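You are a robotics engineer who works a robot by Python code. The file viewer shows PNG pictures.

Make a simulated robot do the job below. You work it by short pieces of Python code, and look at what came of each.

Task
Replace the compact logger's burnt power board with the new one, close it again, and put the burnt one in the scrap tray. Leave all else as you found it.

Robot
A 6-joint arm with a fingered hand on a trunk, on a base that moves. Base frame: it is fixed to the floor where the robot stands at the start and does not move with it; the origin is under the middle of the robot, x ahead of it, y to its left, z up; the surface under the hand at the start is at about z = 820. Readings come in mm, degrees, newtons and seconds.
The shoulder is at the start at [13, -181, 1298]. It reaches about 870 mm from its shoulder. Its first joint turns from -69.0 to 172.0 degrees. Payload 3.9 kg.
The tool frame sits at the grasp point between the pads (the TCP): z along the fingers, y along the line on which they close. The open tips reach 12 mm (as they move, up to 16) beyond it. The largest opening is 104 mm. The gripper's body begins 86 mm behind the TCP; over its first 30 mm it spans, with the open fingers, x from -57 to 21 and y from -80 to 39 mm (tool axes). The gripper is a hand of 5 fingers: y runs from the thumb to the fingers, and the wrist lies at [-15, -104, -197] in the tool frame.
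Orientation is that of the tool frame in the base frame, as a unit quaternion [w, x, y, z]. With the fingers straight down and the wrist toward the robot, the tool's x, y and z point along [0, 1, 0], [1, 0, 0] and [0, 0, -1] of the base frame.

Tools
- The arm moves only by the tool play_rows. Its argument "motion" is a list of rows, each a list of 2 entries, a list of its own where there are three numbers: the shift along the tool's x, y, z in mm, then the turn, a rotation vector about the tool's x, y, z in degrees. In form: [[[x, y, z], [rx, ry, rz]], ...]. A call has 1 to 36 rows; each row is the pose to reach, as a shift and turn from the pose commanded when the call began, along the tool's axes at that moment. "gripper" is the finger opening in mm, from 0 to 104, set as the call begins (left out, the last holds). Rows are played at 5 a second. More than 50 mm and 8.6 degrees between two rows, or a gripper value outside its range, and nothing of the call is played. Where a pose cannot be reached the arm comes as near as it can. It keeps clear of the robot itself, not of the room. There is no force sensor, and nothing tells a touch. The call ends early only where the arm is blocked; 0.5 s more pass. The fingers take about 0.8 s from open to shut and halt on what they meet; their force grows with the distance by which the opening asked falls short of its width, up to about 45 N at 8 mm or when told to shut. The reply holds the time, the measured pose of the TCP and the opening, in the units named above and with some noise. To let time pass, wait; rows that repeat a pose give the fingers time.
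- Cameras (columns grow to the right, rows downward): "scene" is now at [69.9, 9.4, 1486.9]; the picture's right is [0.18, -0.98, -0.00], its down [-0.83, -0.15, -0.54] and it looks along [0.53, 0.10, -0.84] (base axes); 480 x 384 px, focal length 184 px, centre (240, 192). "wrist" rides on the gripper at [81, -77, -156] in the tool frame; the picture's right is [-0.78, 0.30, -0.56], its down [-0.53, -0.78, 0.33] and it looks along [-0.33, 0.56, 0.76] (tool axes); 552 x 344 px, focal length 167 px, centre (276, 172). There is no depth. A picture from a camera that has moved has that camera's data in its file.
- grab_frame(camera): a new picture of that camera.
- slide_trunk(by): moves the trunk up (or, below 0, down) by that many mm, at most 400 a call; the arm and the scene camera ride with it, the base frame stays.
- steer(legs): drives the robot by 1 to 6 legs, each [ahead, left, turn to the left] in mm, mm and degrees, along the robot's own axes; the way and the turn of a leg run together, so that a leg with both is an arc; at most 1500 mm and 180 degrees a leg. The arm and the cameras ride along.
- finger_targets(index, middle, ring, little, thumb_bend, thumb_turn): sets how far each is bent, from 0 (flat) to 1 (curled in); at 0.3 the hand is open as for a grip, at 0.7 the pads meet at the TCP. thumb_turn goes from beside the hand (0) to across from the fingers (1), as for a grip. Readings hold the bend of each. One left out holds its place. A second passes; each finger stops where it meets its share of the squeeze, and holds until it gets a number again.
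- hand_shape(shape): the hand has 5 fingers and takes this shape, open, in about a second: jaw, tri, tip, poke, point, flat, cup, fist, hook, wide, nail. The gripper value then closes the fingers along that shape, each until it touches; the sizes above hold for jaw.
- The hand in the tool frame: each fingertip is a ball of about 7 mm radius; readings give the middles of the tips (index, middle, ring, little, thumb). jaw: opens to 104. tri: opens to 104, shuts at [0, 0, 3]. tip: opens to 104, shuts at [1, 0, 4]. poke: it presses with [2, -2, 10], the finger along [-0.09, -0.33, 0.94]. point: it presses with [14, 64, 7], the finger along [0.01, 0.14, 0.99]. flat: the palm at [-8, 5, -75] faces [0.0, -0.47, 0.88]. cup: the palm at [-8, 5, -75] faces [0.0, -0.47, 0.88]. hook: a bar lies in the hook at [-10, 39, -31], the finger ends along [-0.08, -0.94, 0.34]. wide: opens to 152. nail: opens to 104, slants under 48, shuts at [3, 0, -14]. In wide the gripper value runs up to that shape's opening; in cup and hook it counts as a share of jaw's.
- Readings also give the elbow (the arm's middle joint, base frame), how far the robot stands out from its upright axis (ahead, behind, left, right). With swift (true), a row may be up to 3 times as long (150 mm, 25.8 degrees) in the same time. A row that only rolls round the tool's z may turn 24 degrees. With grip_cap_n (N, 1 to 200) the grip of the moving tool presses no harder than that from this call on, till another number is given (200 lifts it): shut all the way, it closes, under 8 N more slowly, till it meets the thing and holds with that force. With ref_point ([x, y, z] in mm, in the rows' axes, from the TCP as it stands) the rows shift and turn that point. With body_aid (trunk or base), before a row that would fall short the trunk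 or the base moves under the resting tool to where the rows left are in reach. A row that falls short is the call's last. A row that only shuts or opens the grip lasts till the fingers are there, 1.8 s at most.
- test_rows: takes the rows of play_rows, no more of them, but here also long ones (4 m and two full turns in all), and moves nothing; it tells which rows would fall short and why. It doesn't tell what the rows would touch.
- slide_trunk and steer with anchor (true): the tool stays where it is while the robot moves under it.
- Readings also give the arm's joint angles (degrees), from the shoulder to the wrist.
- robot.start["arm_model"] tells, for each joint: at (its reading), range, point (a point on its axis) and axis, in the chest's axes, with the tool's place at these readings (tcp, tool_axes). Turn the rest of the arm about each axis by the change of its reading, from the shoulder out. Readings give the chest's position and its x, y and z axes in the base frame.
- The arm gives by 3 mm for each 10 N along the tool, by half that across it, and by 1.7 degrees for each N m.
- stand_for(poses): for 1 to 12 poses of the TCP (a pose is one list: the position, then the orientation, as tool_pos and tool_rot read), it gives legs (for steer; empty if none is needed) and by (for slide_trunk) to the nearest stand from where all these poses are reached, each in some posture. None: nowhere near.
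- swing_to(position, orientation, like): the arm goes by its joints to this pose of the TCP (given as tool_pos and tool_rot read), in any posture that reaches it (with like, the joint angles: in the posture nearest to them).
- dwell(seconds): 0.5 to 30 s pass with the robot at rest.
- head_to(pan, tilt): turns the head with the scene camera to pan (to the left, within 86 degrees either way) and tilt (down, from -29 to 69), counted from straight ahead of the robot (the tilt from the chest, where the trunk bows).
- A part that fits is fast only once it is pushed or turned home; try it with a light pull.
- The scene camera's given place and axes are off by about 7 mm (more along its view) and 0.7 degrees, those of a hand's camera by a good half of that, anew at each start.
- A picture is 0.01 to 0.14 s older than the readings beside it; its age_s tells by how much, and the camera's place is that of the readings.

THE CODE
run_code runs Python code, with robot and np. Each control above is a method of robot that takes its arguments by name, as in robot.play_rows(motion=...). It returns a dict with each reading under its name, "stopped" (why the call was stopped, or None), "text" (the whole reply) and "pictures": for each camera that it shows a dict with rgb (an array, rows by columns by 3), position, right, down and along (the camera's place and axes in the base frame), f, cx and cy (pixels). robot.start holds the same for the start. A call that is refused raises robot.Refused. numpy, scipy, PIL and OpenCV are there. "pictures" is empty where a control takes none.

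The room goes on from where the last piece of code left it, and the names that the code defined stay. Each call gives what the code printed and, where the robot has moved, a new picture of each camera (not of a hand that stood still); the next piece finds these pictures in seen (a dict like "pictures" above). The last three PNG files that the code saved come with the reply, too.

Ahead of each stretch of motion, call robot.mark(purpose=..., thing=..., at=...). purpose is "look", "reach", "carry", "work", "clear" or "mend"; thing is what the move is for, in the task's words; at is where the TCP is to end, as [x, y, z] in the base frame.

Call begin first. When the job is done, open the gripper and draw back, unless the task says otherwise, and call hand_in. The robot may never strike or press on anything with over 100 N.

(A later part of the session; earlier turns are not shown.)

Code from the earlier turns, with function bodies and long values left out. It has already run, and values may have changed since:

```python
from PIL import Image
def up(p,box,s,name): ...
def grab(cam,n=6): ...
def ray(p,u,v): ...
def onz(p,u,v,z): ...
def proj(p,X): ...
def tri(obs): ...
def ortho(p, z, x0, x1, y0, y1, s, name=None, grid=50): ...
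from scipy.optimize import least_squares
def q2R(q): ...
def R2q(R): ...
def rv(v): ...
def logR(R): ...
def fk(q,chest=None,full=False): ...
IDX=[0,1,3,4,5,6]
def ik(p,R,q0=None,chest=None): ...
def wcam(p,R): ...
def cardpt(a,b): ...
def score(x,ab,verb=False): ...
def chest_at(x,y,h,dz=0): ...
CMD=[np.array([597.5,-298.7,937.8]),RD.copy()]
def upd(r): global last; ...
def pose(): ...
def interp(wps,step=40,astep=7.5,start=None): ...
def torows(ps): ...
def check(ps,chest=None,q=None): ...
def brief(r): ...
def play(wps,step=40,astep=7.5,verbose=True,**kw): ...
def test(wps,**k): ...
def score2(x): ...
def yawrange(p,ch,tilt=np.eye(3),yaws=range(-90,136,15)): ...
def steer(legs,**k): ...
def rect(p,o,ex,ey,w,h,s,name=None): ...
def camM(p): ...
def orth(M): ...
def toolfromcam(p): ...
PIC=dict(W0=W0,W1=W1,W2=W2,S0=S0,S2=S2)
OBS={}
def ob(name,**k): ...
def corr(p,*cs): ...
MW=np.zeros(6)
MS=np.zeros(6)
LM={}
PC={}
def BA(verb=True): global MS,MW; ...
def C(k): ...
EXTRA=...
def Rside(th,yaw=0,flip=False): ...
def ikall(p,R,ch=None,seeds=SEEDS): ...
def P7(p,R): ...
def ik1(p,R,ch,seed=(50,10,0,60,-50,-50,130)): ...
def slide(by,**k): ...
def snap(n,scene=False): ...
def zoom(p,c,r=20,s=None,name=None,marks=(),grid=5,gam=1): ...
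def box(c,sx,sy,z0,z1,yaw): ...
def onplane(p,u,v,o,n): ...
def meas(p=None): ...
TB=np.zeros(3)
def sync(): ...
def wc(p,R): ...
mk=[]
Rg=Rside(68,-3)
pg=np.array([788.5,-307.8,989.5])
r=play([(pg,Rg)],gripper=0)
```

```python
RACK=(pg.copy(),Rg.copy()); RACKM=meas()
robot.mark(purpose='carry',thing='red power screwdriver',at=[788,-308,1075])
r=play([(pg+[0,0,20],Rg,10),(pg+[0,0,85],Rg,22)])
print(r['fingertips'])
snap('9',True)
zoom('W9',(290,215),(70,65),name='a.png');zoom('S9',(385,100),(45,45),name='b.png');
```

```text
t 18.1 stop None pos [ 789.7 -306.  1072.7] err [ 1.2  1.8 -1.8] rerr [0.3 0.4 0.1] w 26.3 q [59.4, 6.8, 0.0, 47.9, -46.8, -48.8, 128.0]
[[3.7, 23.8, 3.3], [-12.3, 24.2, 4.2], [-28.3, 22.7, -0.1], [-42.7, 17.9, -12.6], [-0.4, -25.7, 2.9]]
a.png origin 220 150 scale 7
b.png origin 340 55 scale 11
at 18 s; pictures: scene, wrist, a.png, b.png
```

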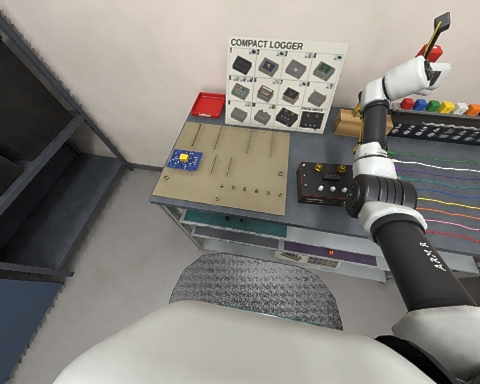

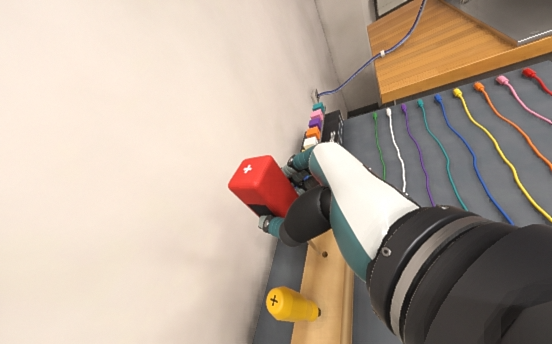

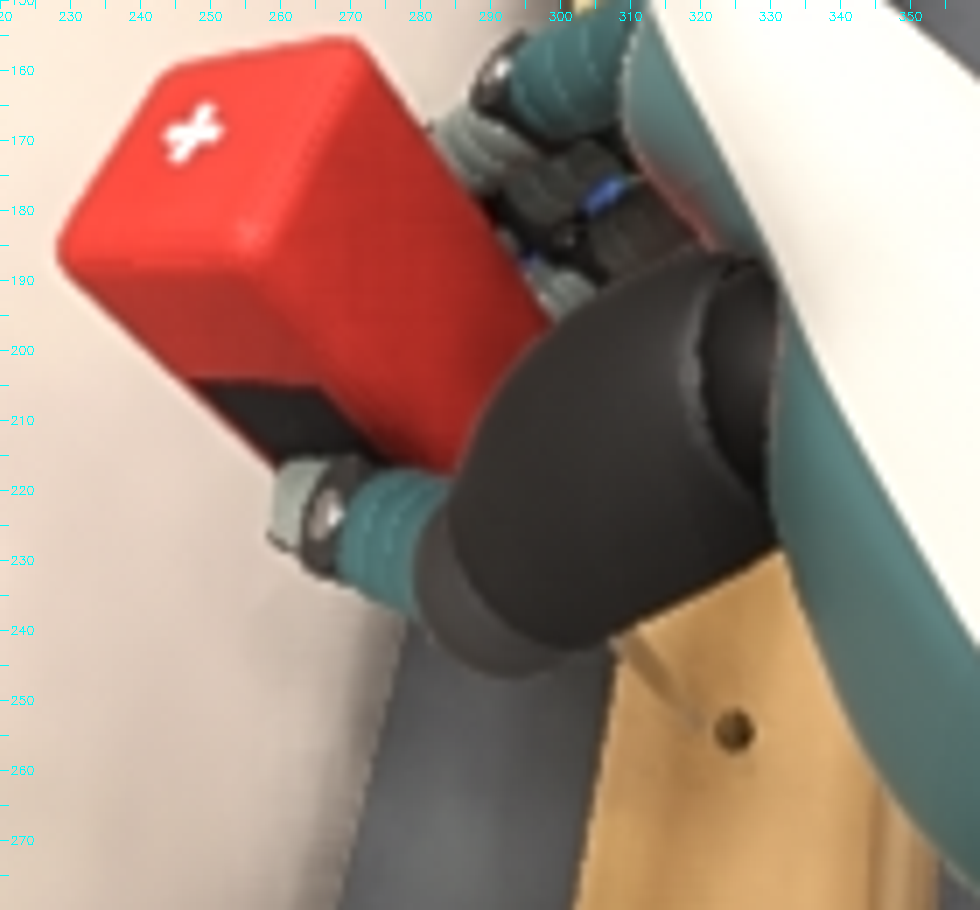

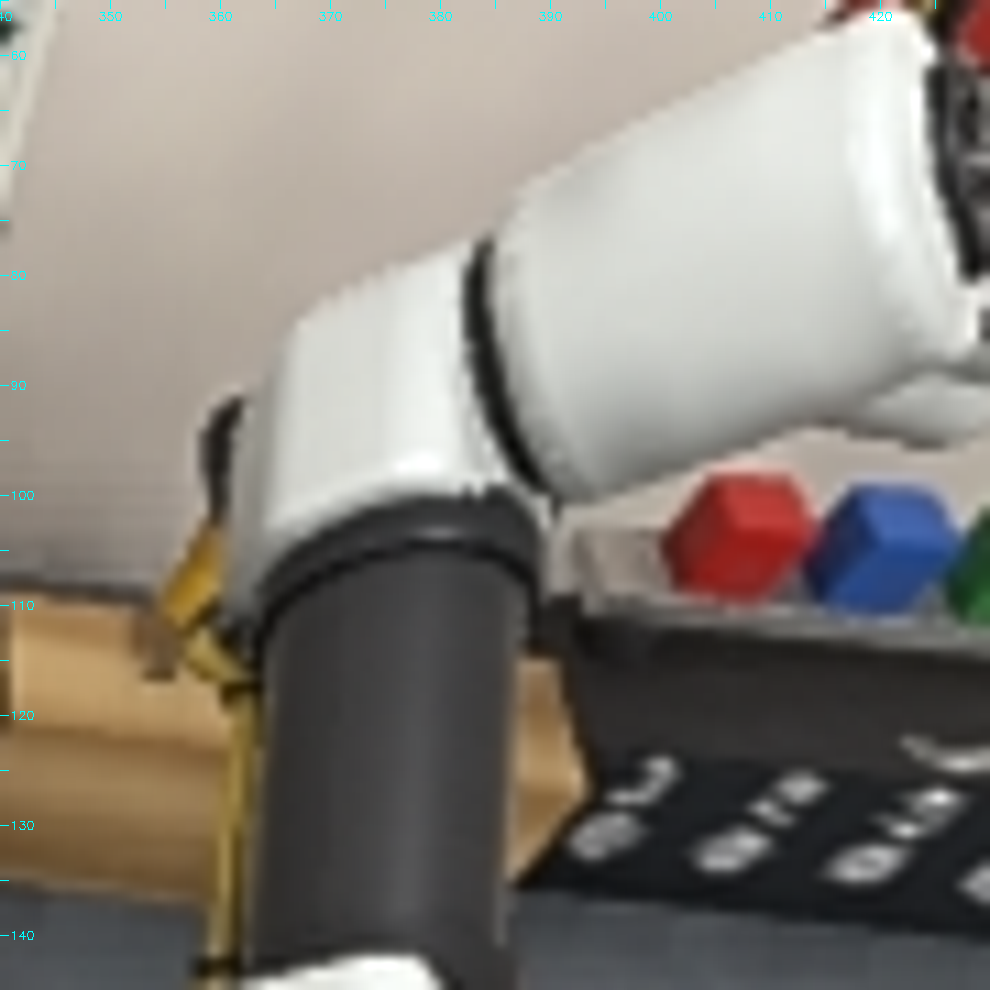

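```python
def tray(k,u,v):  # ray in tool frame (calibrated camera)
    c=wc(np.zeros(3),np.eye(3));return c['position'],ray(c,u,v)
p8,R8=toolfromcam(PIC['W8'])
top_t=R8.T@(LM['rTop']-p8);print('top in tool',top_t,proj(wc(np.zeros(3),np.eye(3)),top_t))
o,d=tray('W9',320.5,253.5);ax=R8.T@[0,0,-1]
t=np.linalg.lstsq(np.stack([d,-ax],1),top_t-o,rcond=None);print(t[0],o+d*t[0][0],top_t+ax*t[0][1])
print('hole',onz(corr(PIC['W9'],MW),324.8,254.3,885.8))
SC={'RB':(532,-188),'RF':(452.6,-194),'LB':(520,-26.6),'LF':(440.5,-32.5)}
for bx,by,h,dz in ((0,90,0,0),(0,180,0,0),(-80,180,0,0),(-80,250,0,0)):
    ch=chest_at(bx,by,h,dz)
    print('stand',bx,by,h,dz)
    for n,s in list(SC.items())+[('ring0',(425,35)),('ring3',(425,160))]:
        z=1055 if len(n)==2 else 1005
        print('  ',n,[(yaw,np.round(q).astype(int)[IDX].tolist()) for yaw in (45,60,75,90,105) for q in [ik1((*s,z),Rside(68,yaw),ch,(5,25,0,110,50,-55,50))] if q is not None])
```

```text
top in tool [ 48.4   -0.81 -19.25] [246.5  174.27]
[331.84 216.61] [-150.87   -7.4    65.59] [-152.     -2.79   62.92]
hole [ 793.29 -304.95  885.8 ]
stand 0 90 0 0
   RB [(45, [-1, 28, 120, 18, -42, 89]), (60, [0, 41, 116, 50, -36, 71]), (75, [7, 48, 106, 86, -41, 41]), (90, [19, 45, 91, 102, -61, 21]), (105, [34, 39, 72, 103, -84, 8])]
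   RF [(45, [-24, 46, 128, -2, -29, 122]), (60, [-28, 63, 120, 5, -8, 127]), (75, [-18, 84, 113, 152, -12, -2]), (90, [-2, 67, 104, 127, -42, 11]), (105, [14, 54, 91, 120, -71, 8])]
   LB [(60, [5, -3, 125, 22, -60, 56]), (75, [8, 12, 121, 46, -61, 51]), (90, [15, 20, 111, 68, -66, 39]), (105, [24, 21, 98, 83, -77, 26])]
   LF [(60, [-9, -2, 139, 23, -61, 57]), (75, [-6, 19, 135, 46, -56, 57]), (90, [0, 31, 127, 72, -55, 45]), (105, [9, 33, 116, 90, -68, 31])]
   ring0 [(75, [-10, -7, 133, 37, -63, 38]), (90, [-3, 8, 127, 57, -66, 35]), (105, [5, 14, 117, 74, -74, 27])]
   ring3 []
stand 0 180 0 0
   RB [(45, [-7, 50, 111, 26, -25, 101]), (60, [-4, 60, 106, 79, -22, 57]), (75, [10, 58, 90, 111, -44, 21]), (90, [27, 50, 71, 111, -72, 8]), (105, [50, 41, 43, 99, -97, -7])]
   RF [(90, [3, 69, 85, 138, -57, -1]), (105, [23, 56, 70, 122, -86, -1])]
   LB [(45, [0, 8, 125, 10, -52, 76]), (60, [1, 24, 123, 36, -48, 69]), (75, [5, 35, 116, 66, -47, 52]), (90, [15, 38, 104, 89, -58, 31]), (105, [26, 34, 89, 98, -77, 17])]
   LF [(45, [-15, 14, 138, 8, -48, 84]), (60, [-18, 38, 134, 28, -35, 87]), (75, [-17, 56, 129, 63, -24, 66]), (90, [-5, 60, 119, 105, -37, 30]), (105, [9, 50, 106, 112, -63, 18])]
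   ring0 [(60, [-17, 8, 135, 28, -46, 58]), (75, [-14, 26, 131, 53, -43, 52]), (90, [-7, 36, 123, 80, -47, 35]), (105, [4, 36, 112, 96, -64, 20])]
   ring3 [(90, [-3, -3, 127, 50, -72, 32]), (105, [6, 5, 118, 66, -78, 27])]
stand -80 180 0 0
   RB [(45, [14, 35, 98, 39, -37, 74]), (60, [20, 42, 89, 74, -42, 44]), (75, [33, 42, 70, 93, -59, 18]), (90, [58, 36, 32, 91, -83, -6])]
   RF [(45, [-8, 51, 110, 27, -24, 101]), (60, [-3, 61, 105, 82, -22, 54]), (75, [11, 58, 89, 112, -45, 20]), (90, [28, 50, 70, 111, -73, 7]), (105, [52, 41, 38, 97, -99, -9])]
   LB [(45, [14, 5, 110, 11, -50, 72]), (60, [16, 17, 107, 38, -51, 60]), (75, [22, 25, 98, 64, -55, 42]), (90, [31, 27, 83, 82, -68, 24]), (105, [45, 25, 61, 88, -85, 7])]
   LF [(45, [0, 9, 125, 11, -52, 77]), (60, [1, 26, 122, 37, -47, 70]), (75, [5, 37, 115, 67, -46, 52]), (90, [15, 39, 103, 90, -58, 31]), (105, [27, 35, 88, 99, -78, 17])]
   ring0 [(60, [-2, 5, 122, 29, -49, 56]), (75, [2, 19, 117, 54, -51, 46]), (90, [10, 25, 107, 77, -59, 30]), (105, [20, 25, 94, 89, -74, 17])]
   ring3 [(90, [11, -2, 111, 51, -70, 31]), (105, [19, 4, 101, 66, -78, 22])]
stand -80 250 0 0
   RB [(45, [16, 44, 89, 56, -32, 64]), (60, [26, 47, 74, 90, -45, 29]), (75, [47, 43, 45, 96, -70, 3])]
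   RF [(45, [-11, 62, 102, 41, -12, 97]), (60, [1, 68, 90, 116, -27, 25]), (75, [20, 58, 71, 117, -58, 9]), (90, [46, 48, 41, 104, -88, -6])]
   LB [(45, [12, 20, 107, 22, -45, 77]), (60, [15, 30, 102, 52, -45, 58]), (75, [23, 35, 91, 79, -53, 35]), (90, [36, 34, 72, 92, -71, 15]), (105, [56, 29, 40, 89, -91, -5])]
   LF [(45, [-4, 31, 121, 18, -41, 92]), (60, [-4, 45, 117, 49, -32, 74]), (75, [4, 52, 108, 89, -38, 41]), (90, [17, 48, 93, 105, -60, 20]), (105, [31, 41, 75, 105, -83, 9])]
   ring0 [(45, [-6, 9, 122, 11, -42, 76]), (60, [-5, 25, 119, 39, -39, 64]), (75, [0, 36, 113, 71, -41, 43]), (90, [10, 38, 101, 93, -56, 23]), (105, [22, 34, 85, 100, -76, 10])]
   ring3 [(60, [-1, -10, 122, 21, -54, 47]), (75, [3, 4, 119, 44, -58, 43]), (90, [10, 14, 110, 65, -64, 33]), (105, [19, 16, 98, 79, -75, 21])]
at 18 s; pictures: none, as the robot has not moved
```

```python
TIP=np.array([-150.9,-7.4,65.6]); TOP=np.array([48.4,3.5,-19.3])
def Rdrv(yaw):
    R=Rside(68,yaw);a=R@(TIP-TOP);a/=np.linalg.norm(a);c=np.cross(a,[0,0,-1.]);return rv(np.degrees(c))@R
def drv(tip,yaw):
    R=Rdrv(yaw);return np.asarray(tip,float)-R@TIP,R
h=drv((532,-188,925),60)
robot.mark(purpose='carry',thing='red power screwdriver to the lid screws',at=[float(a) for a in h[0]])
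slide(90)
steer([[-80,90,0]])
print(check(interp([h])),test([h]))
```

```text
None [788.9, -308.6, 1161.0] [0.014, 0.831, -0.023, 0.556] [-23.0, 87.0, 1296.9] [[0.9999, 0.0064, -0.0126], [-0.0064, 1.0, 0.0028], [0.0126, -0.0027, 0.9999]] [313.0, -124.7, 1154.4] [59.8, 6.8, 0.0, 40.3, -50.3, -46.0, 132.7] [-400.0, 57.0]
None [-80.9, 181.3, 0.3] [706.1, -220.4, 1161.5] [0.015, 0.831, -0.024, 0.556] [801.0, 323.0, 295.0, 464.0] [-104.3, 176.6, 1296.1]
(np.float64(0.0), np.float64(31.9), array([ 20.,  45.,   0.,  93.,  71., -41.,  48.])) every row is in reach
fingertips at the last pose, as now bent (base frame): [[554.0, -195.0, 1093.0], [552.0, -200.0, 1080.0], [547.0, -209.0, 1066.0], [535.0, -222.0, 1056.0], [509.0, -172.0, 1087.0]]
at 22 s; pictures: scene, wrist
```

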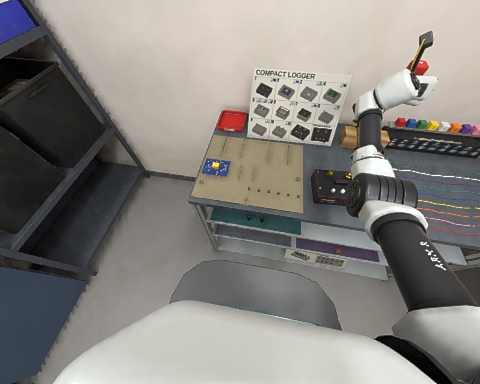

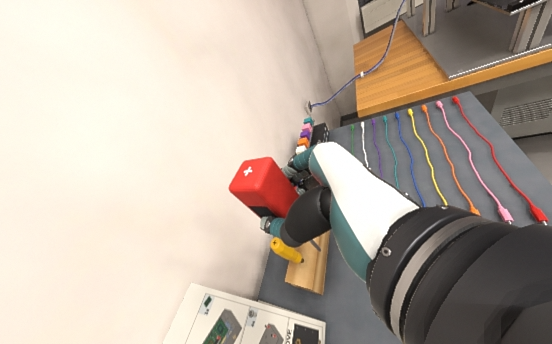

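```python
snap('10')
r=play([h],step=30,astep=6)
print(r['fingertips'])
snap('11',True)
zoom('W11',(300,240),(110,95),name='a.png');zoom('S11',(360,150),(60,60),name='b.png');
```

```text
t 24.6 stop None pos [ 531.4 -186.8 1088.9] err [ 0.8  1.8 -0.8] rerr [-0.  -0.2  0.1] w 26.4 q [20.0, 43.8, 0.0, 93.4, 69.9, -41.7, 48.7]
[[3.1, 24.4, 4.2], [-11.7, 24.8, 4.1], [-28.3, 23.2, -0.2], [-44.0, 20.6, -12.6], [-0.6, -26.0, 3.4]]
a.png origin 190 145 scale 5
b.png origin 300 90 scale 8
at 25 s; pictures: scene, wrist, a.png, b.png
```

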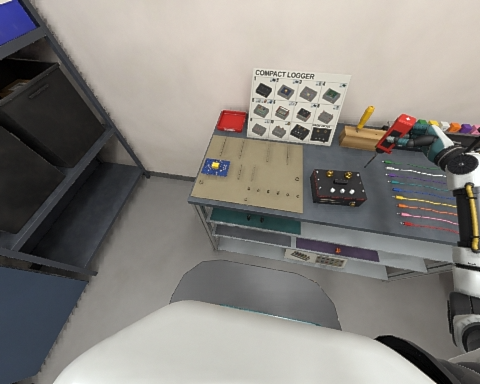

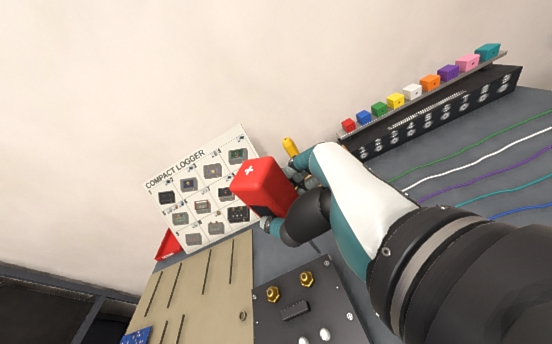

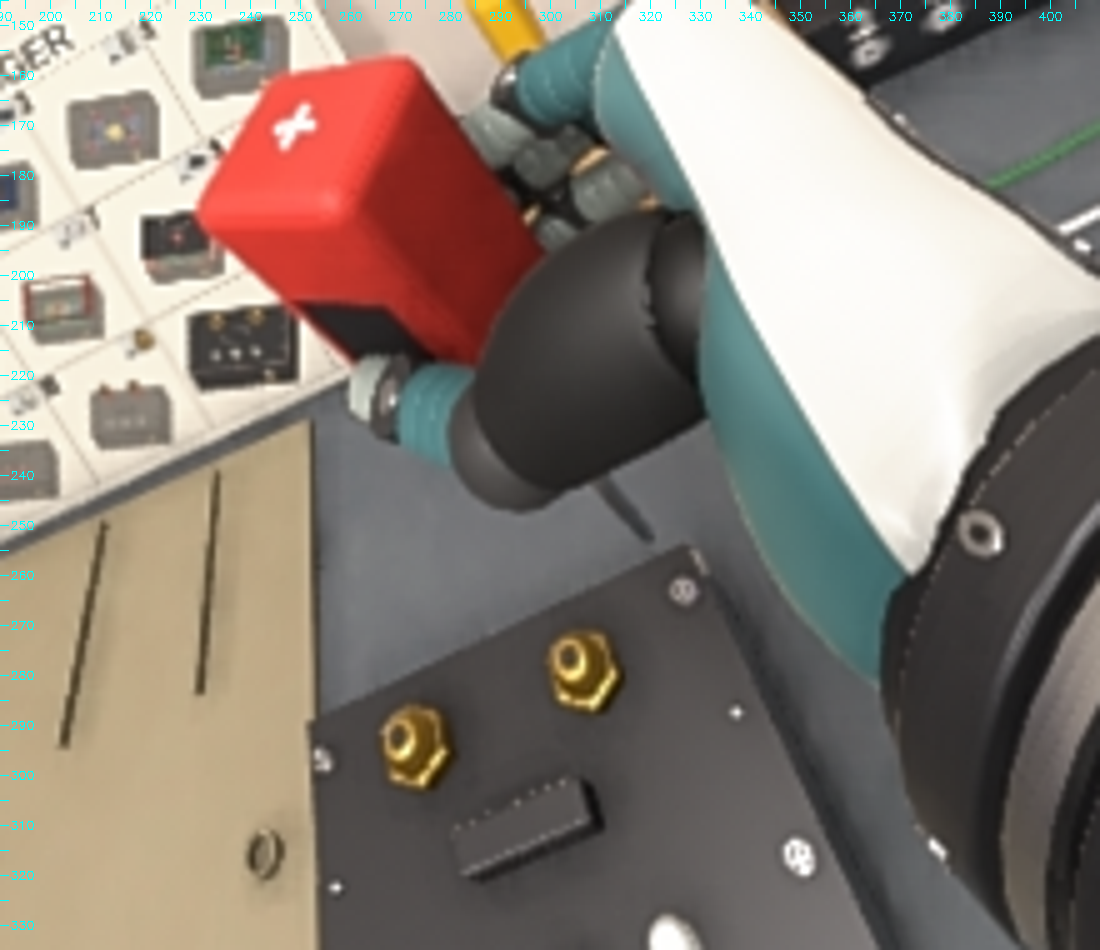

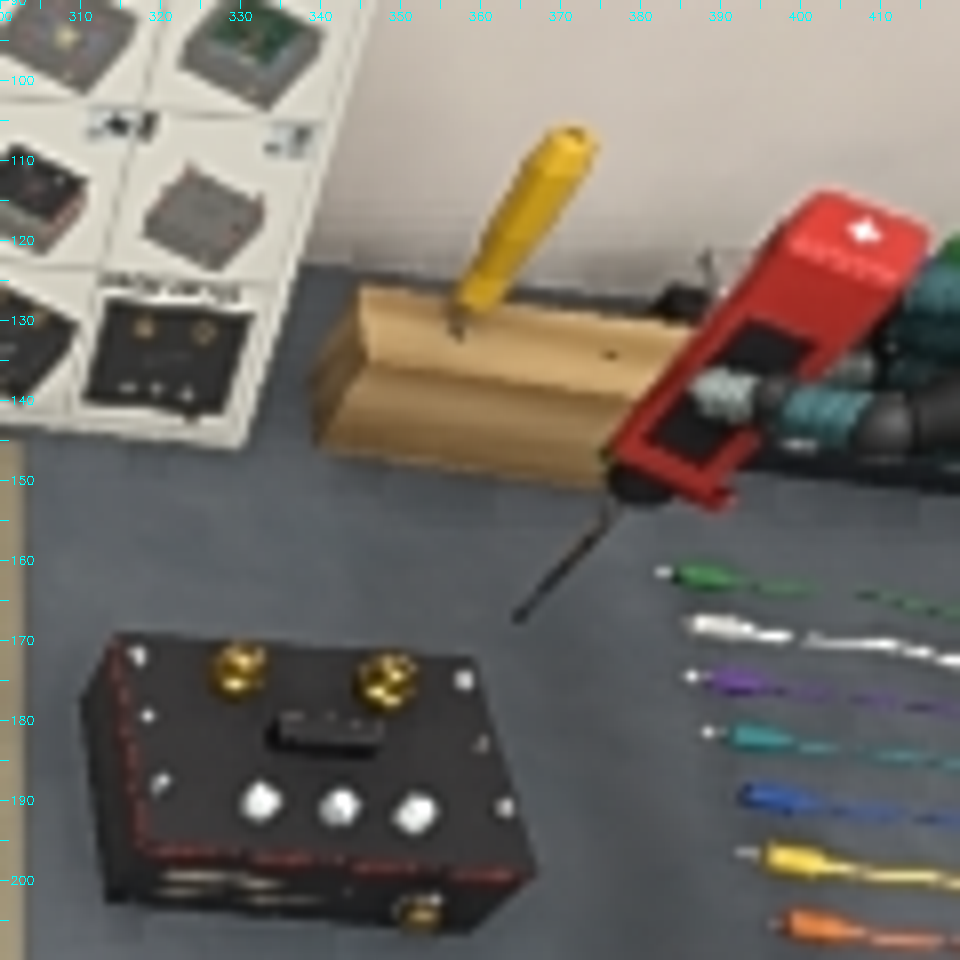

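```python
zoom('W11',(325,256),(20,16),name='a.png',grid=1);zoom('S11',(362,172),(16,13),name='b.png',grid=1);zoom('W11',(300,305),(65,39),name='c.png');
```

```text
a.png origin 305 240 scale 31
b.png origin 346 159 scale 38
c.png origin 235 266 scale 10
at 25 s; pictures: a.png, b.png, c.png
```

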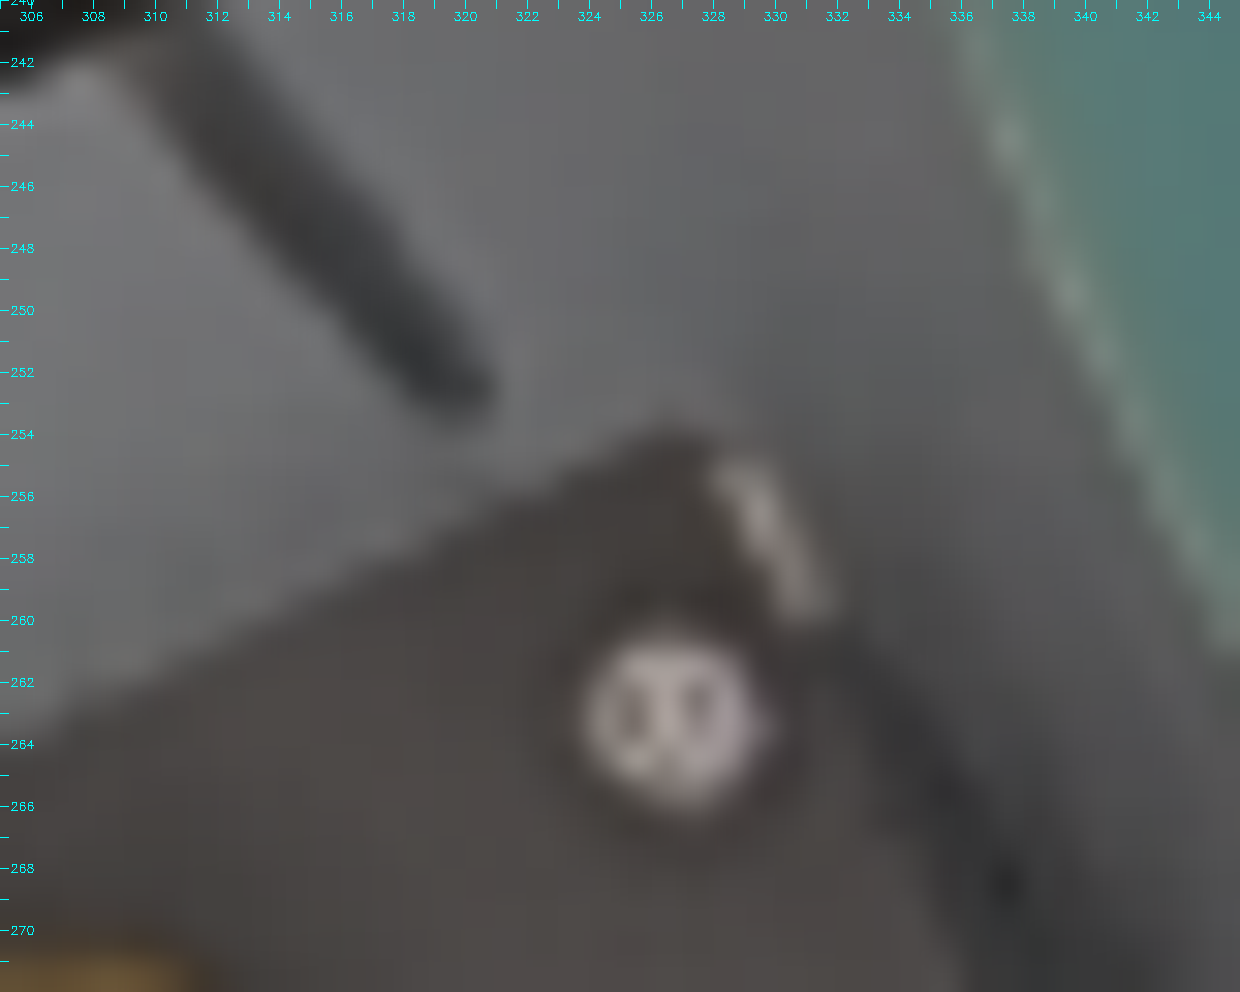

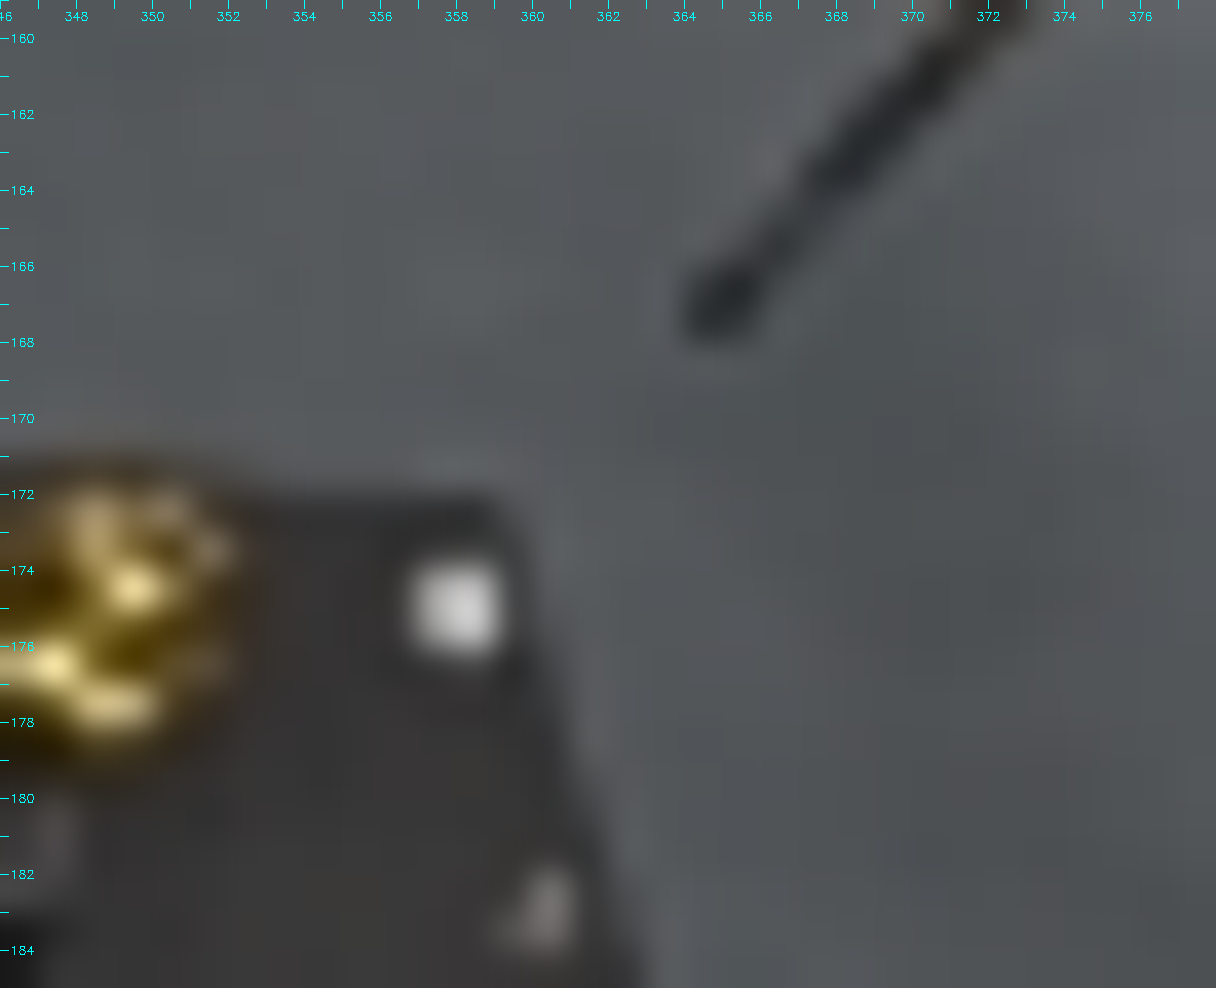

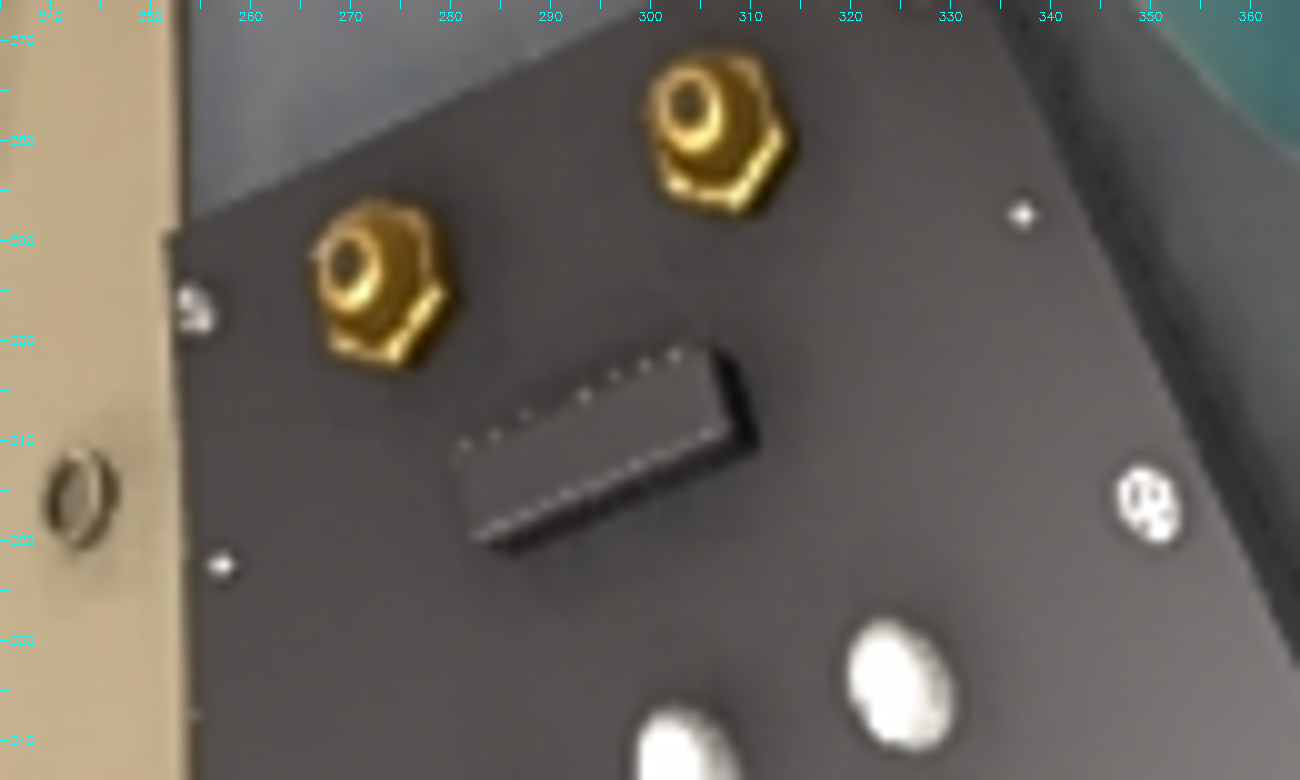

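```python
ob('sRB',W11=(326.5,263.1),S11=(358.1,175));ob('sRF',W11=(349.8,316.2),S11=(363.3,191));ob('sLB',W11=(254.3,296.8),S11=(317.2,171.9))
ob('pinR',W11=(337.2,287.4),S11=(360.4,183));ob('pinL',W11=(257.2,322.5),S11=(318.5,179.5),W3=(8.5,309));ob('gR',W11=(303.8,276.5));ob('gL',W11=(269.7,292.3),W3=(96.5,284.4))
ob('cLB',W11=(251.5,289.3));ob('ringL1',W11=(242.8,315.6))
ob('tip11',W11=(320.1,253.0),S11=(364.3,167.7));ob('top11',W11=(248.9,170.1),S11=(408.1,118.9))
ob('yTop',S11=(371.8,106.5));ob('rHole2',S11=(376.3,134.3),W9=(324.8,254.3));OBS.pop('rHole')
EXTRA.append(lambda D:np.r_[D['rHole2'][2]-D['bTFL'][2],D['bBFL'][2]-820]/.7)
BA()
def ctool(k):  # tool pose implied by the calibrated picture
    c=corr(PIC[k],MW,PC.get(k,np.zeros(6)));c0=wc(np.zeros(3),np.eye(3));R=camM(c)@camM(c0).T;return c['position']-R@c0['position'],R
p,R=ctool('W11');print(p,CMD[0],logR(R@CMD[1].T))
print(R.T@(LM['tip11']-p),R.T@(LM['top11']-p),np.linalg.norm(LM['tip11']-LM['top11']))
```

```text
MW [ 0.48 -0.01 -8.96 -0.19 -0.02 -0.03] MS [-5.19 -3.37  6.64 -0.09 -0.23  0.43] cost 53.87400754330968
sRB [ 529.57 -186.15  885.21] {}
pinR [ 489.84 -189.35  881.92] {}
sRF [ 450.19 -192.21  885.3 ] {}
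cRB [ 547.06 -194.16  880.97] {}
gR [ 513.95 -142.89  905.17] {}
sLB [517.36 -24.64 885.1 ] {}
cLB [534.04 -14.79 880.93] {}
ringL1 [509.13  43.17 829.93] {}
cardBR [ 748.85 -117.97  824.16] {'W0': [0.1, -0.6]}
cardTR [ 903.13 -116.14 1082.91] {'S2': [0.7, 0.2], 'W3': [-0.1, 0.7]}
matRB [728.81  19.69 822.89] {'W1': [0.2, -0.7]}
yTop [ 796.8  -216.55 1014.47] {}
rTop [ 787.47 -304.36 1044.51] {'W3': [0.1, -0.7]}
yHole [ 793.84 -219.06  889.04] {}
bTBL [ 829.79 -167.83  888.76] {'W1': [-0.3, 0.6]}
bTFL [ 760.   -165.48  888.78] {'S0': [0.7, -0.0]}
bBFL [ 760.64 -165.47  820.21] {}
bTFR [ 751.43 -354.64  888.92] {}
bBFR [ 752.16 -355.09  820.12] {}
redjack [ 824.23 -393.93  928.87] {}
tab [ 763.87 -304.04  922.68] {}
pinL [477.37 -28.04 883.03] {}
gL [508.63 -71.19 905.11] {}
tip11 [ 532.43 -188.5   925.79] {}
top11 [ 528.19 -190.1  1145.92] {}
rHole2 [ 790.37 -303.95  888.76] {}
[ 531.06 -188.01 1089.7 ] [ 530.64 -188.62 1089.7 ] [-0.12 -0.22  0.1 ]
[-150.54   -7.53   64.39] [ 50.45   1.62 -25.  ] 220.17004330617925
at 25 s; pictures: none, as the robot has not moved
```

```python
TIP=R.T@(LM['tip11']-p);TOP=R.T@(LM['top11']-p)
OFF=p-CMD[0]; ROFF=R@CMD[1].T
def drv(tip,yaw):
    R=Rdrv(yaw);return np.asarray(tip,float)-R@TIP-OFF,ROFF.T@R
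robot.mark(purpose='reach',thing='rear right lid screw',at=[float(a) for a in drv(LM['sRB'],60)[0]])
play([drv(LM['sRB']+[0,0,5],60)],step=15)
snap('12',True)
c=corr(PIC['W12'],MW);s=corr(PIC['S12'],MS,PC['S11'])
zoom('W12',(320,254),(20,16),name='a.png',grid=1,marks=[proj(c,LM['sRB']),proj(c,LM['sRB']+[0,0,5])]);zoom('S12',(360,172),(16,13),name='b.png',grid=1,marks=[proj(s,LM['sRB']),proj(s,LM['sRB']+[0,0,5])]);
```

```text
t 26.4 stop None pos [ 531.1 -184.4 1054.5] err [0.2 0.7 0.4] rerr [-0.2 -0.2  0.3] w 26.4 q [18.8, 41.4, 0.0, 90.8, 70.2, -40.9, 44.6]
a.png origin 300 238 scale 31
b.png origin 344 159 scale 38
at 26 s; pictures: scene, wrist, a.png, b.png
```

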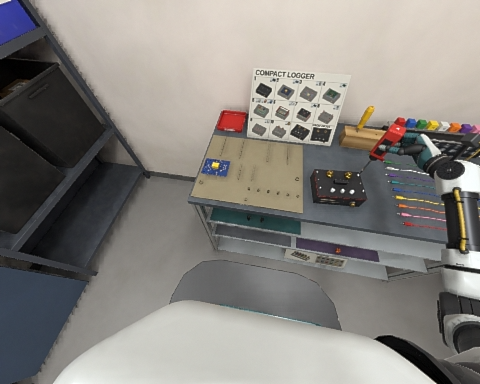

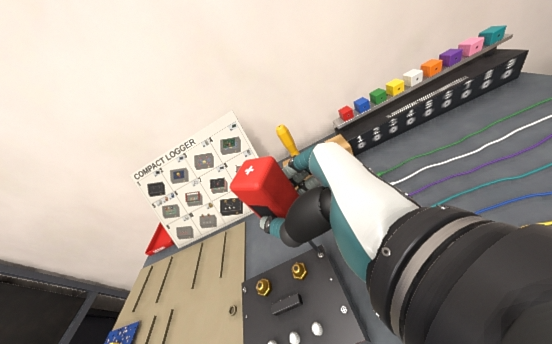

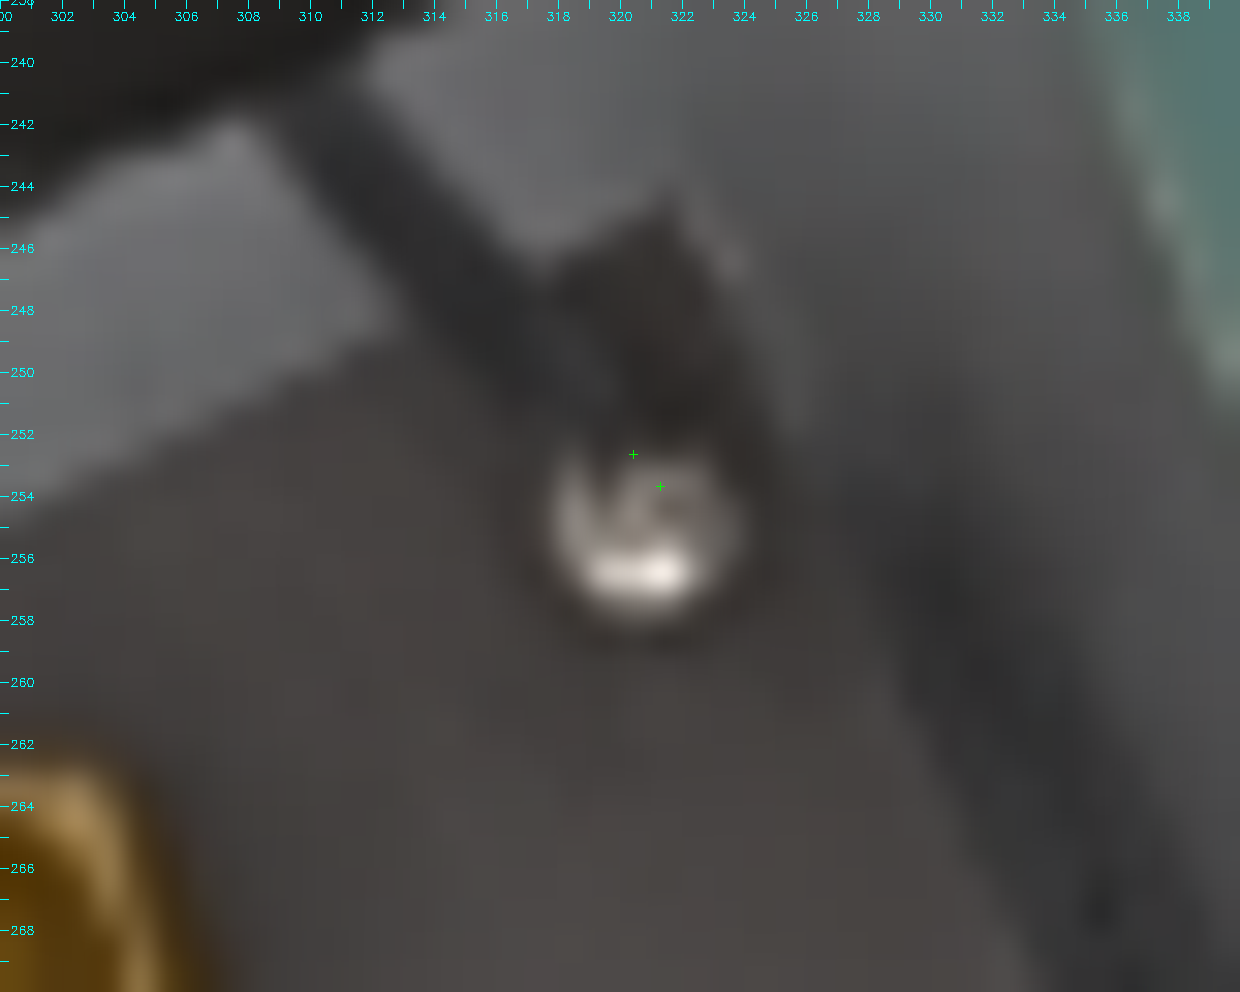

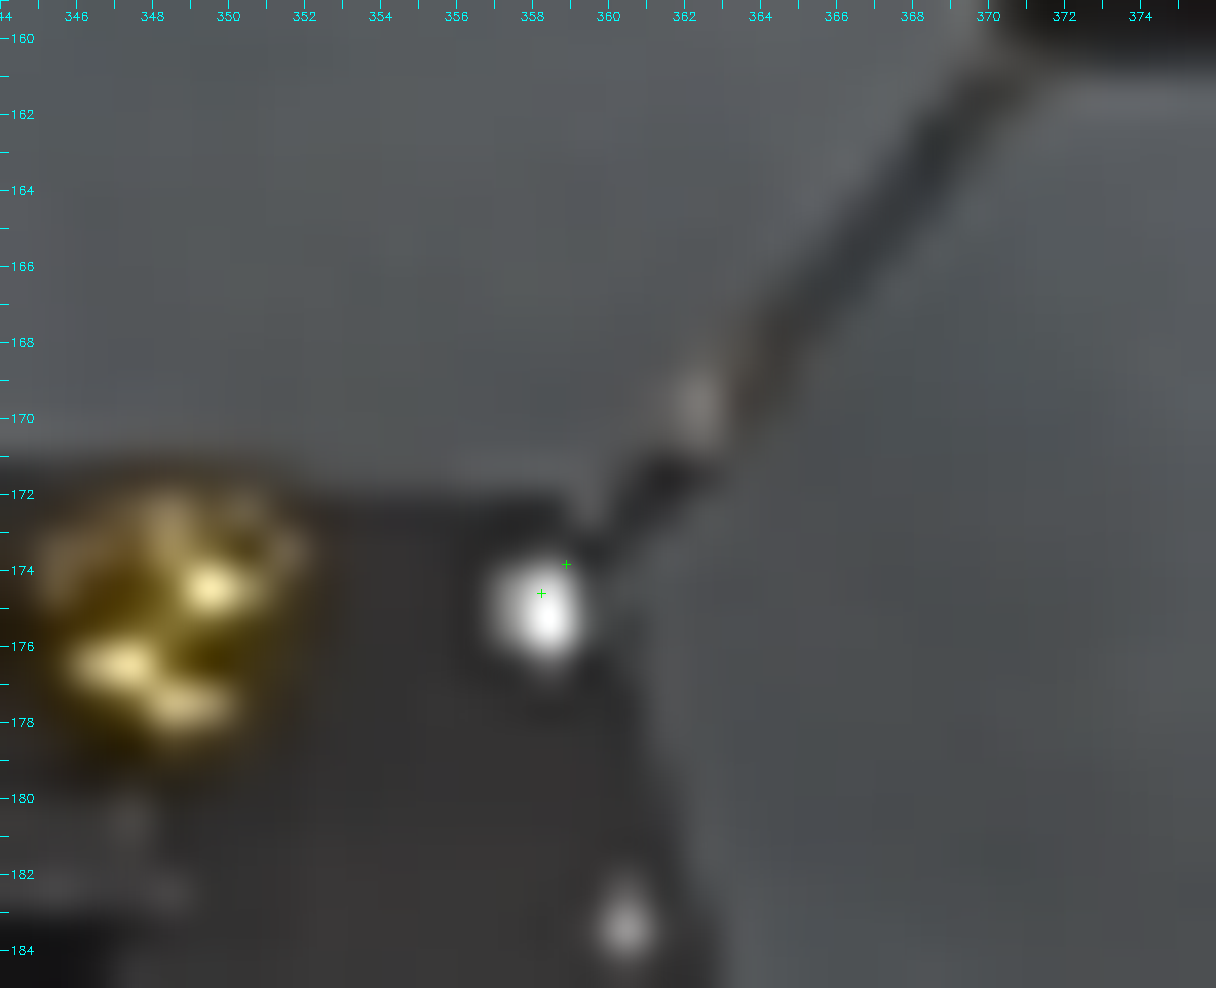

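```python
def blob(p,uv,r=4.5,it=4,sign=1,fr=.35):
    g=p['rgb'].astype(float).mean(2)*sign;uv=np.array(uv,float)
    for i in range(it):
        x0,y0=int(uv[0]-r-1),int(uv[1]-r-1);n=int(2*r+3)
        if x0<0 or y0<0 or x0+n>g.shape[1] or y0+n>g.shape[0]: return None
        w=g[y0:y0+n,x0:x0+n];X,Y=np.meshgrid(np.arange(n)+x0+.5,np.arange(n)+y0+.5);m=np.hypot(X-uv[0],Y-uv[1])<=r
        lo=np.percentile(w[m],20);hi=np.percentile(w[m],92);ww=np.clip((w-lo)/(hi-lo+1e-6)/fr-.35,0,1)*m
        uv=np.array([(X*ww).sum(),(Y*ww).sum()])/ww.sum()
    return uv
def locate(k,obs,pts=None,verb=True):
    pts=pts or LM;w=k[0]=='W';ns=[n for n in obs if obs[n] is not None];X=np.array([pts[n] for n in ns]);U=np.array([obs[n] for n in ns])
    f=lambda c:np.r_[c/[1.2,1.2,1.2,.12,.12,.12],((proj(corr(PIC[k],MW if w else MS,c),X)-U)/.25).ravel()]
    r=least_squares(f,np.zeros(6),loss='soft_l1',f_scale=2);PC[k]=r.x
    if verb: print(k,'corr',r.x,{n:np.round(e,1).tolist() for n,e in zip(ns,proj(C(k),X)-U)})
def auto(k,names,pts=None,rr={}):
    pts=pts or LM;c=corr(PIC[k],MW)
    return {n:blob(PIC[k],proj(c,pts[n]),r=rr.get(n,3 if n.startswith('pin') else 5)) for n in names}
for k in('W11','W12'): print(auto(k,['sRB','sRF','sLB','pinR','pinL']))
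o=auto('W12',['sRF','sLB','pinR','pinL']);o['sRB']=(320.7,254.6);locate('W12',o)
def tipw(k):
    p,R=ctool(k);return p+R@TIP
print(tipw('W12')-LM['sRB'])
def cross(k):
    g=PIC[k]['rgb'].astype(float)[:,:,1];w=g[160:182,238:260];X,Y=np.meshgrid(np.arange(238,260)+.5,np.arange(160,182)+.5);ww=np.clip(w-np.median(w)-40,0,None)*(np.hypot(X-249,Y-171)<8.5);return np.array([(X*ww).sum(),(Y*ww).sum()])/ww.sum()
print([cross(k) for k in('W8','W9','W10','W11','W12')])
```

```text
{'sRB': array([326.75, 263.22]), 'sRF': array([349.92, 316.42]), 'sLB': array([249.98, 296.95]), 'pinR': array([337.18, 287.49]), 'pinL': array([257.06, 322.5 ])}
{'sRB': array([320.68, 255.37]), 'sRF': array([343.87, 309.75]), 'sLB': array([240.35, 289.83]), 'pinR': array([331.12, 279.51]), 'pinL': array([246.21, 316.61])}
W12 corr [ 1.16 -0.67  0.73 -0.01  0.01 -0.23] {'sRF': [-0.1, -0.0], 'sLB': [3.6, 0.2], 'pinR': [0.2, -0.2], 'pinL': [-0.3, 0.1], 'sRB': [-0.3, -0.2]}
[ 0.39 -1.16  4.61]
[array([248.21, 170.62]), array([247.59, 169.05]), array([247.97, 171.29]), array([248.91, 170.32]), array([249.26, 170.31])]
at 26 s; pictures: none, as the robot has not moved
```

```python
def rel(d,**k):
    return play([(CMD[0]+np.asarray(d,float),CMD[1])],**k)
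robot.mark(purpose='work',thing='rear right lid screw',at=[float(a) for a in CMD[0]+[0,1,-9]])
p0=CMD[0].copy()
r=play([(p0+[-.4,1.2,-2],CMD[1]),(p0+[-.4,1.2,-8.5],CMD[1],3)])
print(r['fingertips'])
snap('13',True)
o=auto('W13',['sRF','pinR','pinL']);locate('W13',o);print(tipw('W13')-LM['sRB'],cross('W13'))
zoom('W13',(320,254),(20,16),name='a.png',grid=1);zoom('S13',(378,152),(36,36),name='b.png');
```

```text
t 27.6 stop None pos [ 530.4 -181.8 1047. ] err [-0.1  2.1  1.4] rerr [ 0.  -0.1  0.2] w 26.1 q [18.6, 40.9, 0.0, 90.2, 70.5, -40.6, 43.6]
[[7.5, 23.3, 3.9], [-11.3, 23.5, 4.0], [-27.6, 22.6, 0.0], [-43.0, 20.1, -12.3], [0.3, -25.0, 3.1]]
W13 corr [ 0.05 -0.56  0.77  0.03 -0.02 -0.03] {'sRF': [-0.1, -0.1], 'pinR': [0.1, 0.1], 'pinL': [0.0, 0.1]}
[-0.57  0.75 -1.75] [247.2  170.53]
a.png origin 300 238 scale 31
b.png origin 342 116 scale 13
at 28 s; pictures: scene, wrist, a.png, b.png
```

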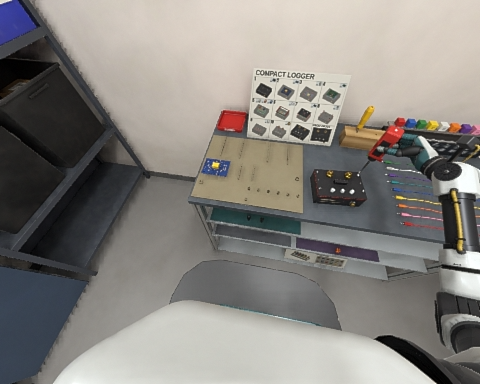

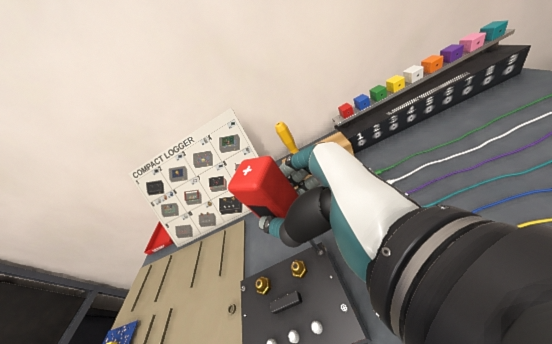

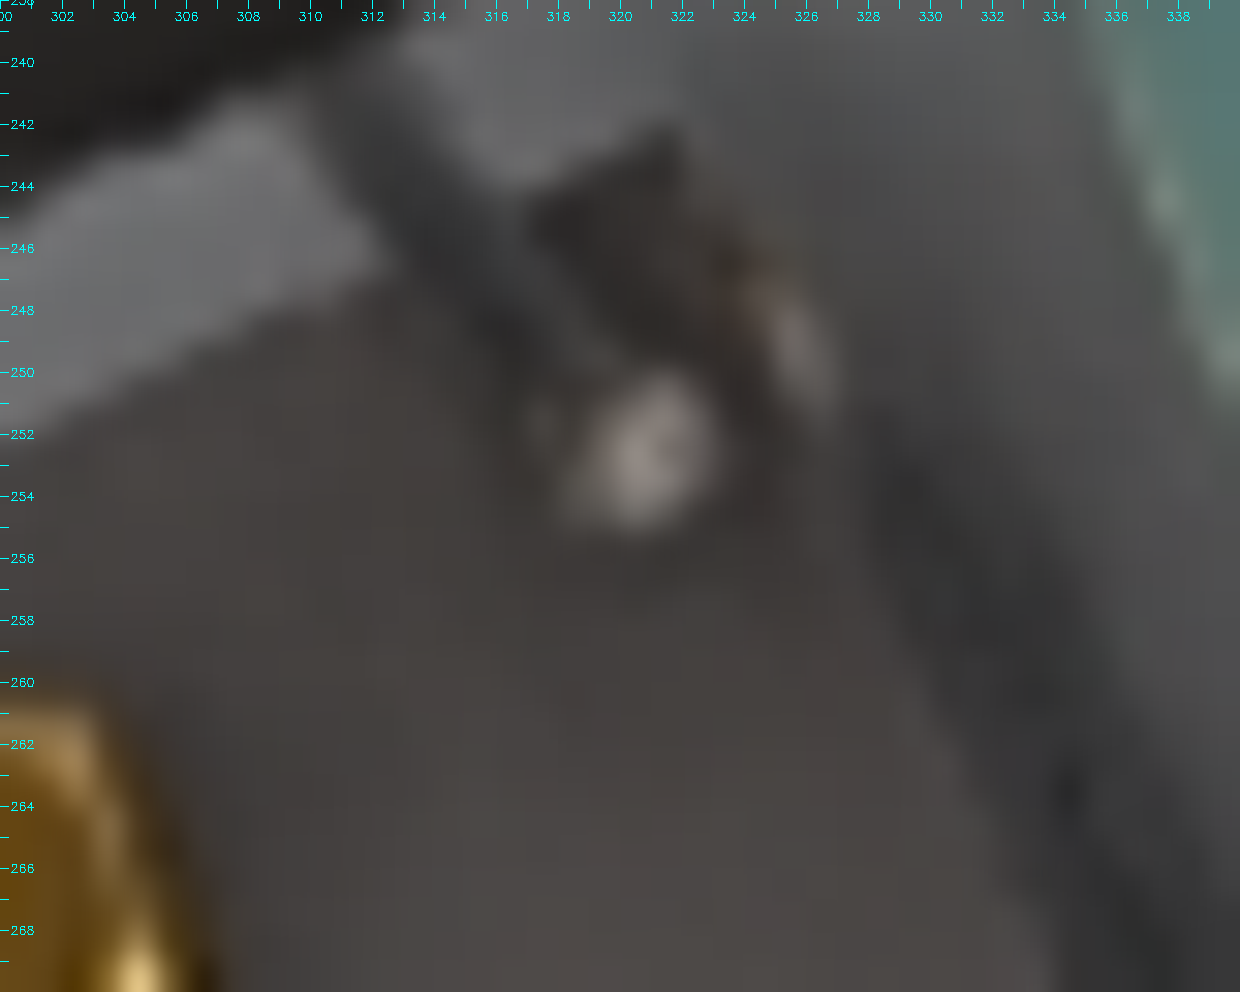

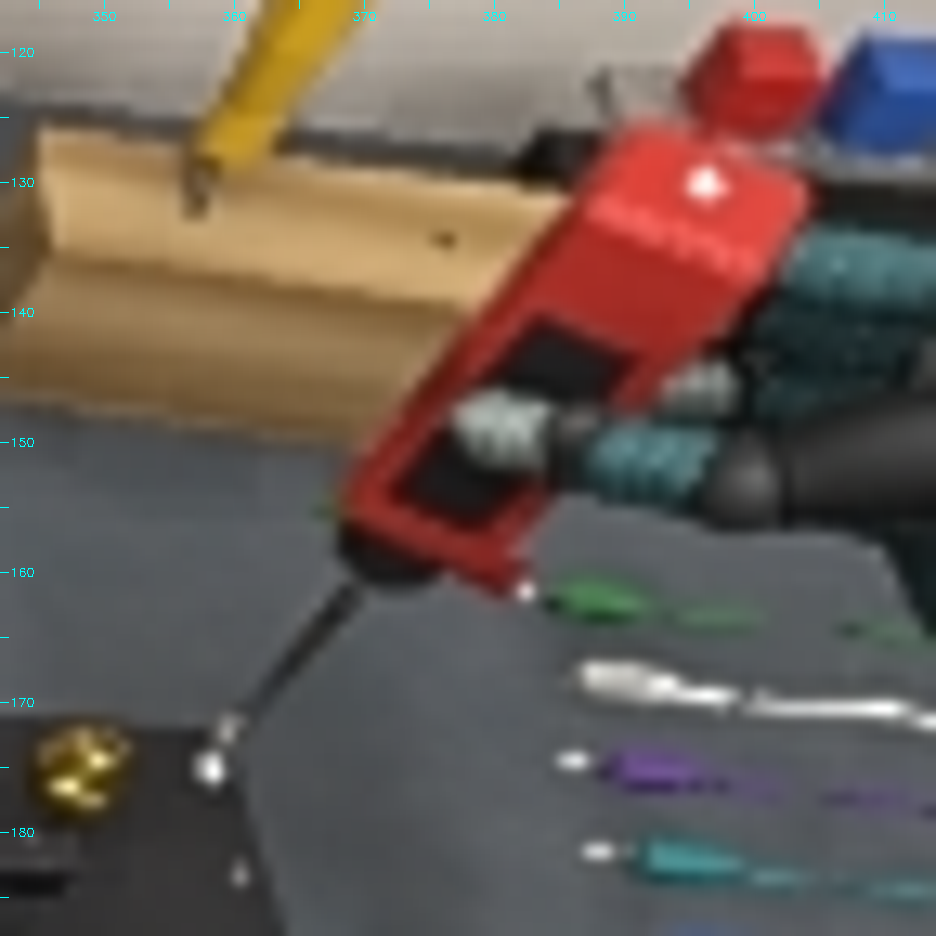

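```python
r=upd(robot.dwell(seconds=1.5));brief(r);print(r['fingertips'])
snap('14',True)
o=auto('W14',['sRF','pinR','pinL']);locate('W14',o);print(tipw('W14')-LM['sRB'],cross('W14'))
def side(ims,name):
    h=max(i.shape[0] for i in ims);Image.fromarray(np.hstack([np.pad(i,((0,h-i.shape[0]),(0,4),(0,0))) for i in ims])).save(name)
side([zoom(k,(320,252),(14,14),s=24,grid=1) for k in('W13','W14')],'a.png');side([zoom(k,(372,160),(24,24),s=14) for k in('S13','S14')],'b.png')
```

```text
t 29.1 stop None pos [ 531.3 -182.1 1046.1] err [0.8 1.8 0.5] rerr [-0.1 -0.1  0.3] w 26.1 q [18.5, 40.8, 0.0, 90.2, 70.4, -40.5, 43.5]
[[7.9, 23.9, 4.0], [-11.9, 23.0, 3.8], [-27.6, 22.6, 0.0], [-43.5, 18.4, -13.4], [0.3, -25.0, 3.1]]
W14 corr [ 1.04 -0.6   0.05 -0.01  0.01 -0.07] {'sRF': [-0.1, -0.2], 'pinR': [0.3, 0.0], 'pinL': [-0.0, 0.1]}
[-0.58  0.12 -2.28] [247.45 170.04]
at 29 s; pictures: scene, wrist, a.png, b.png
```

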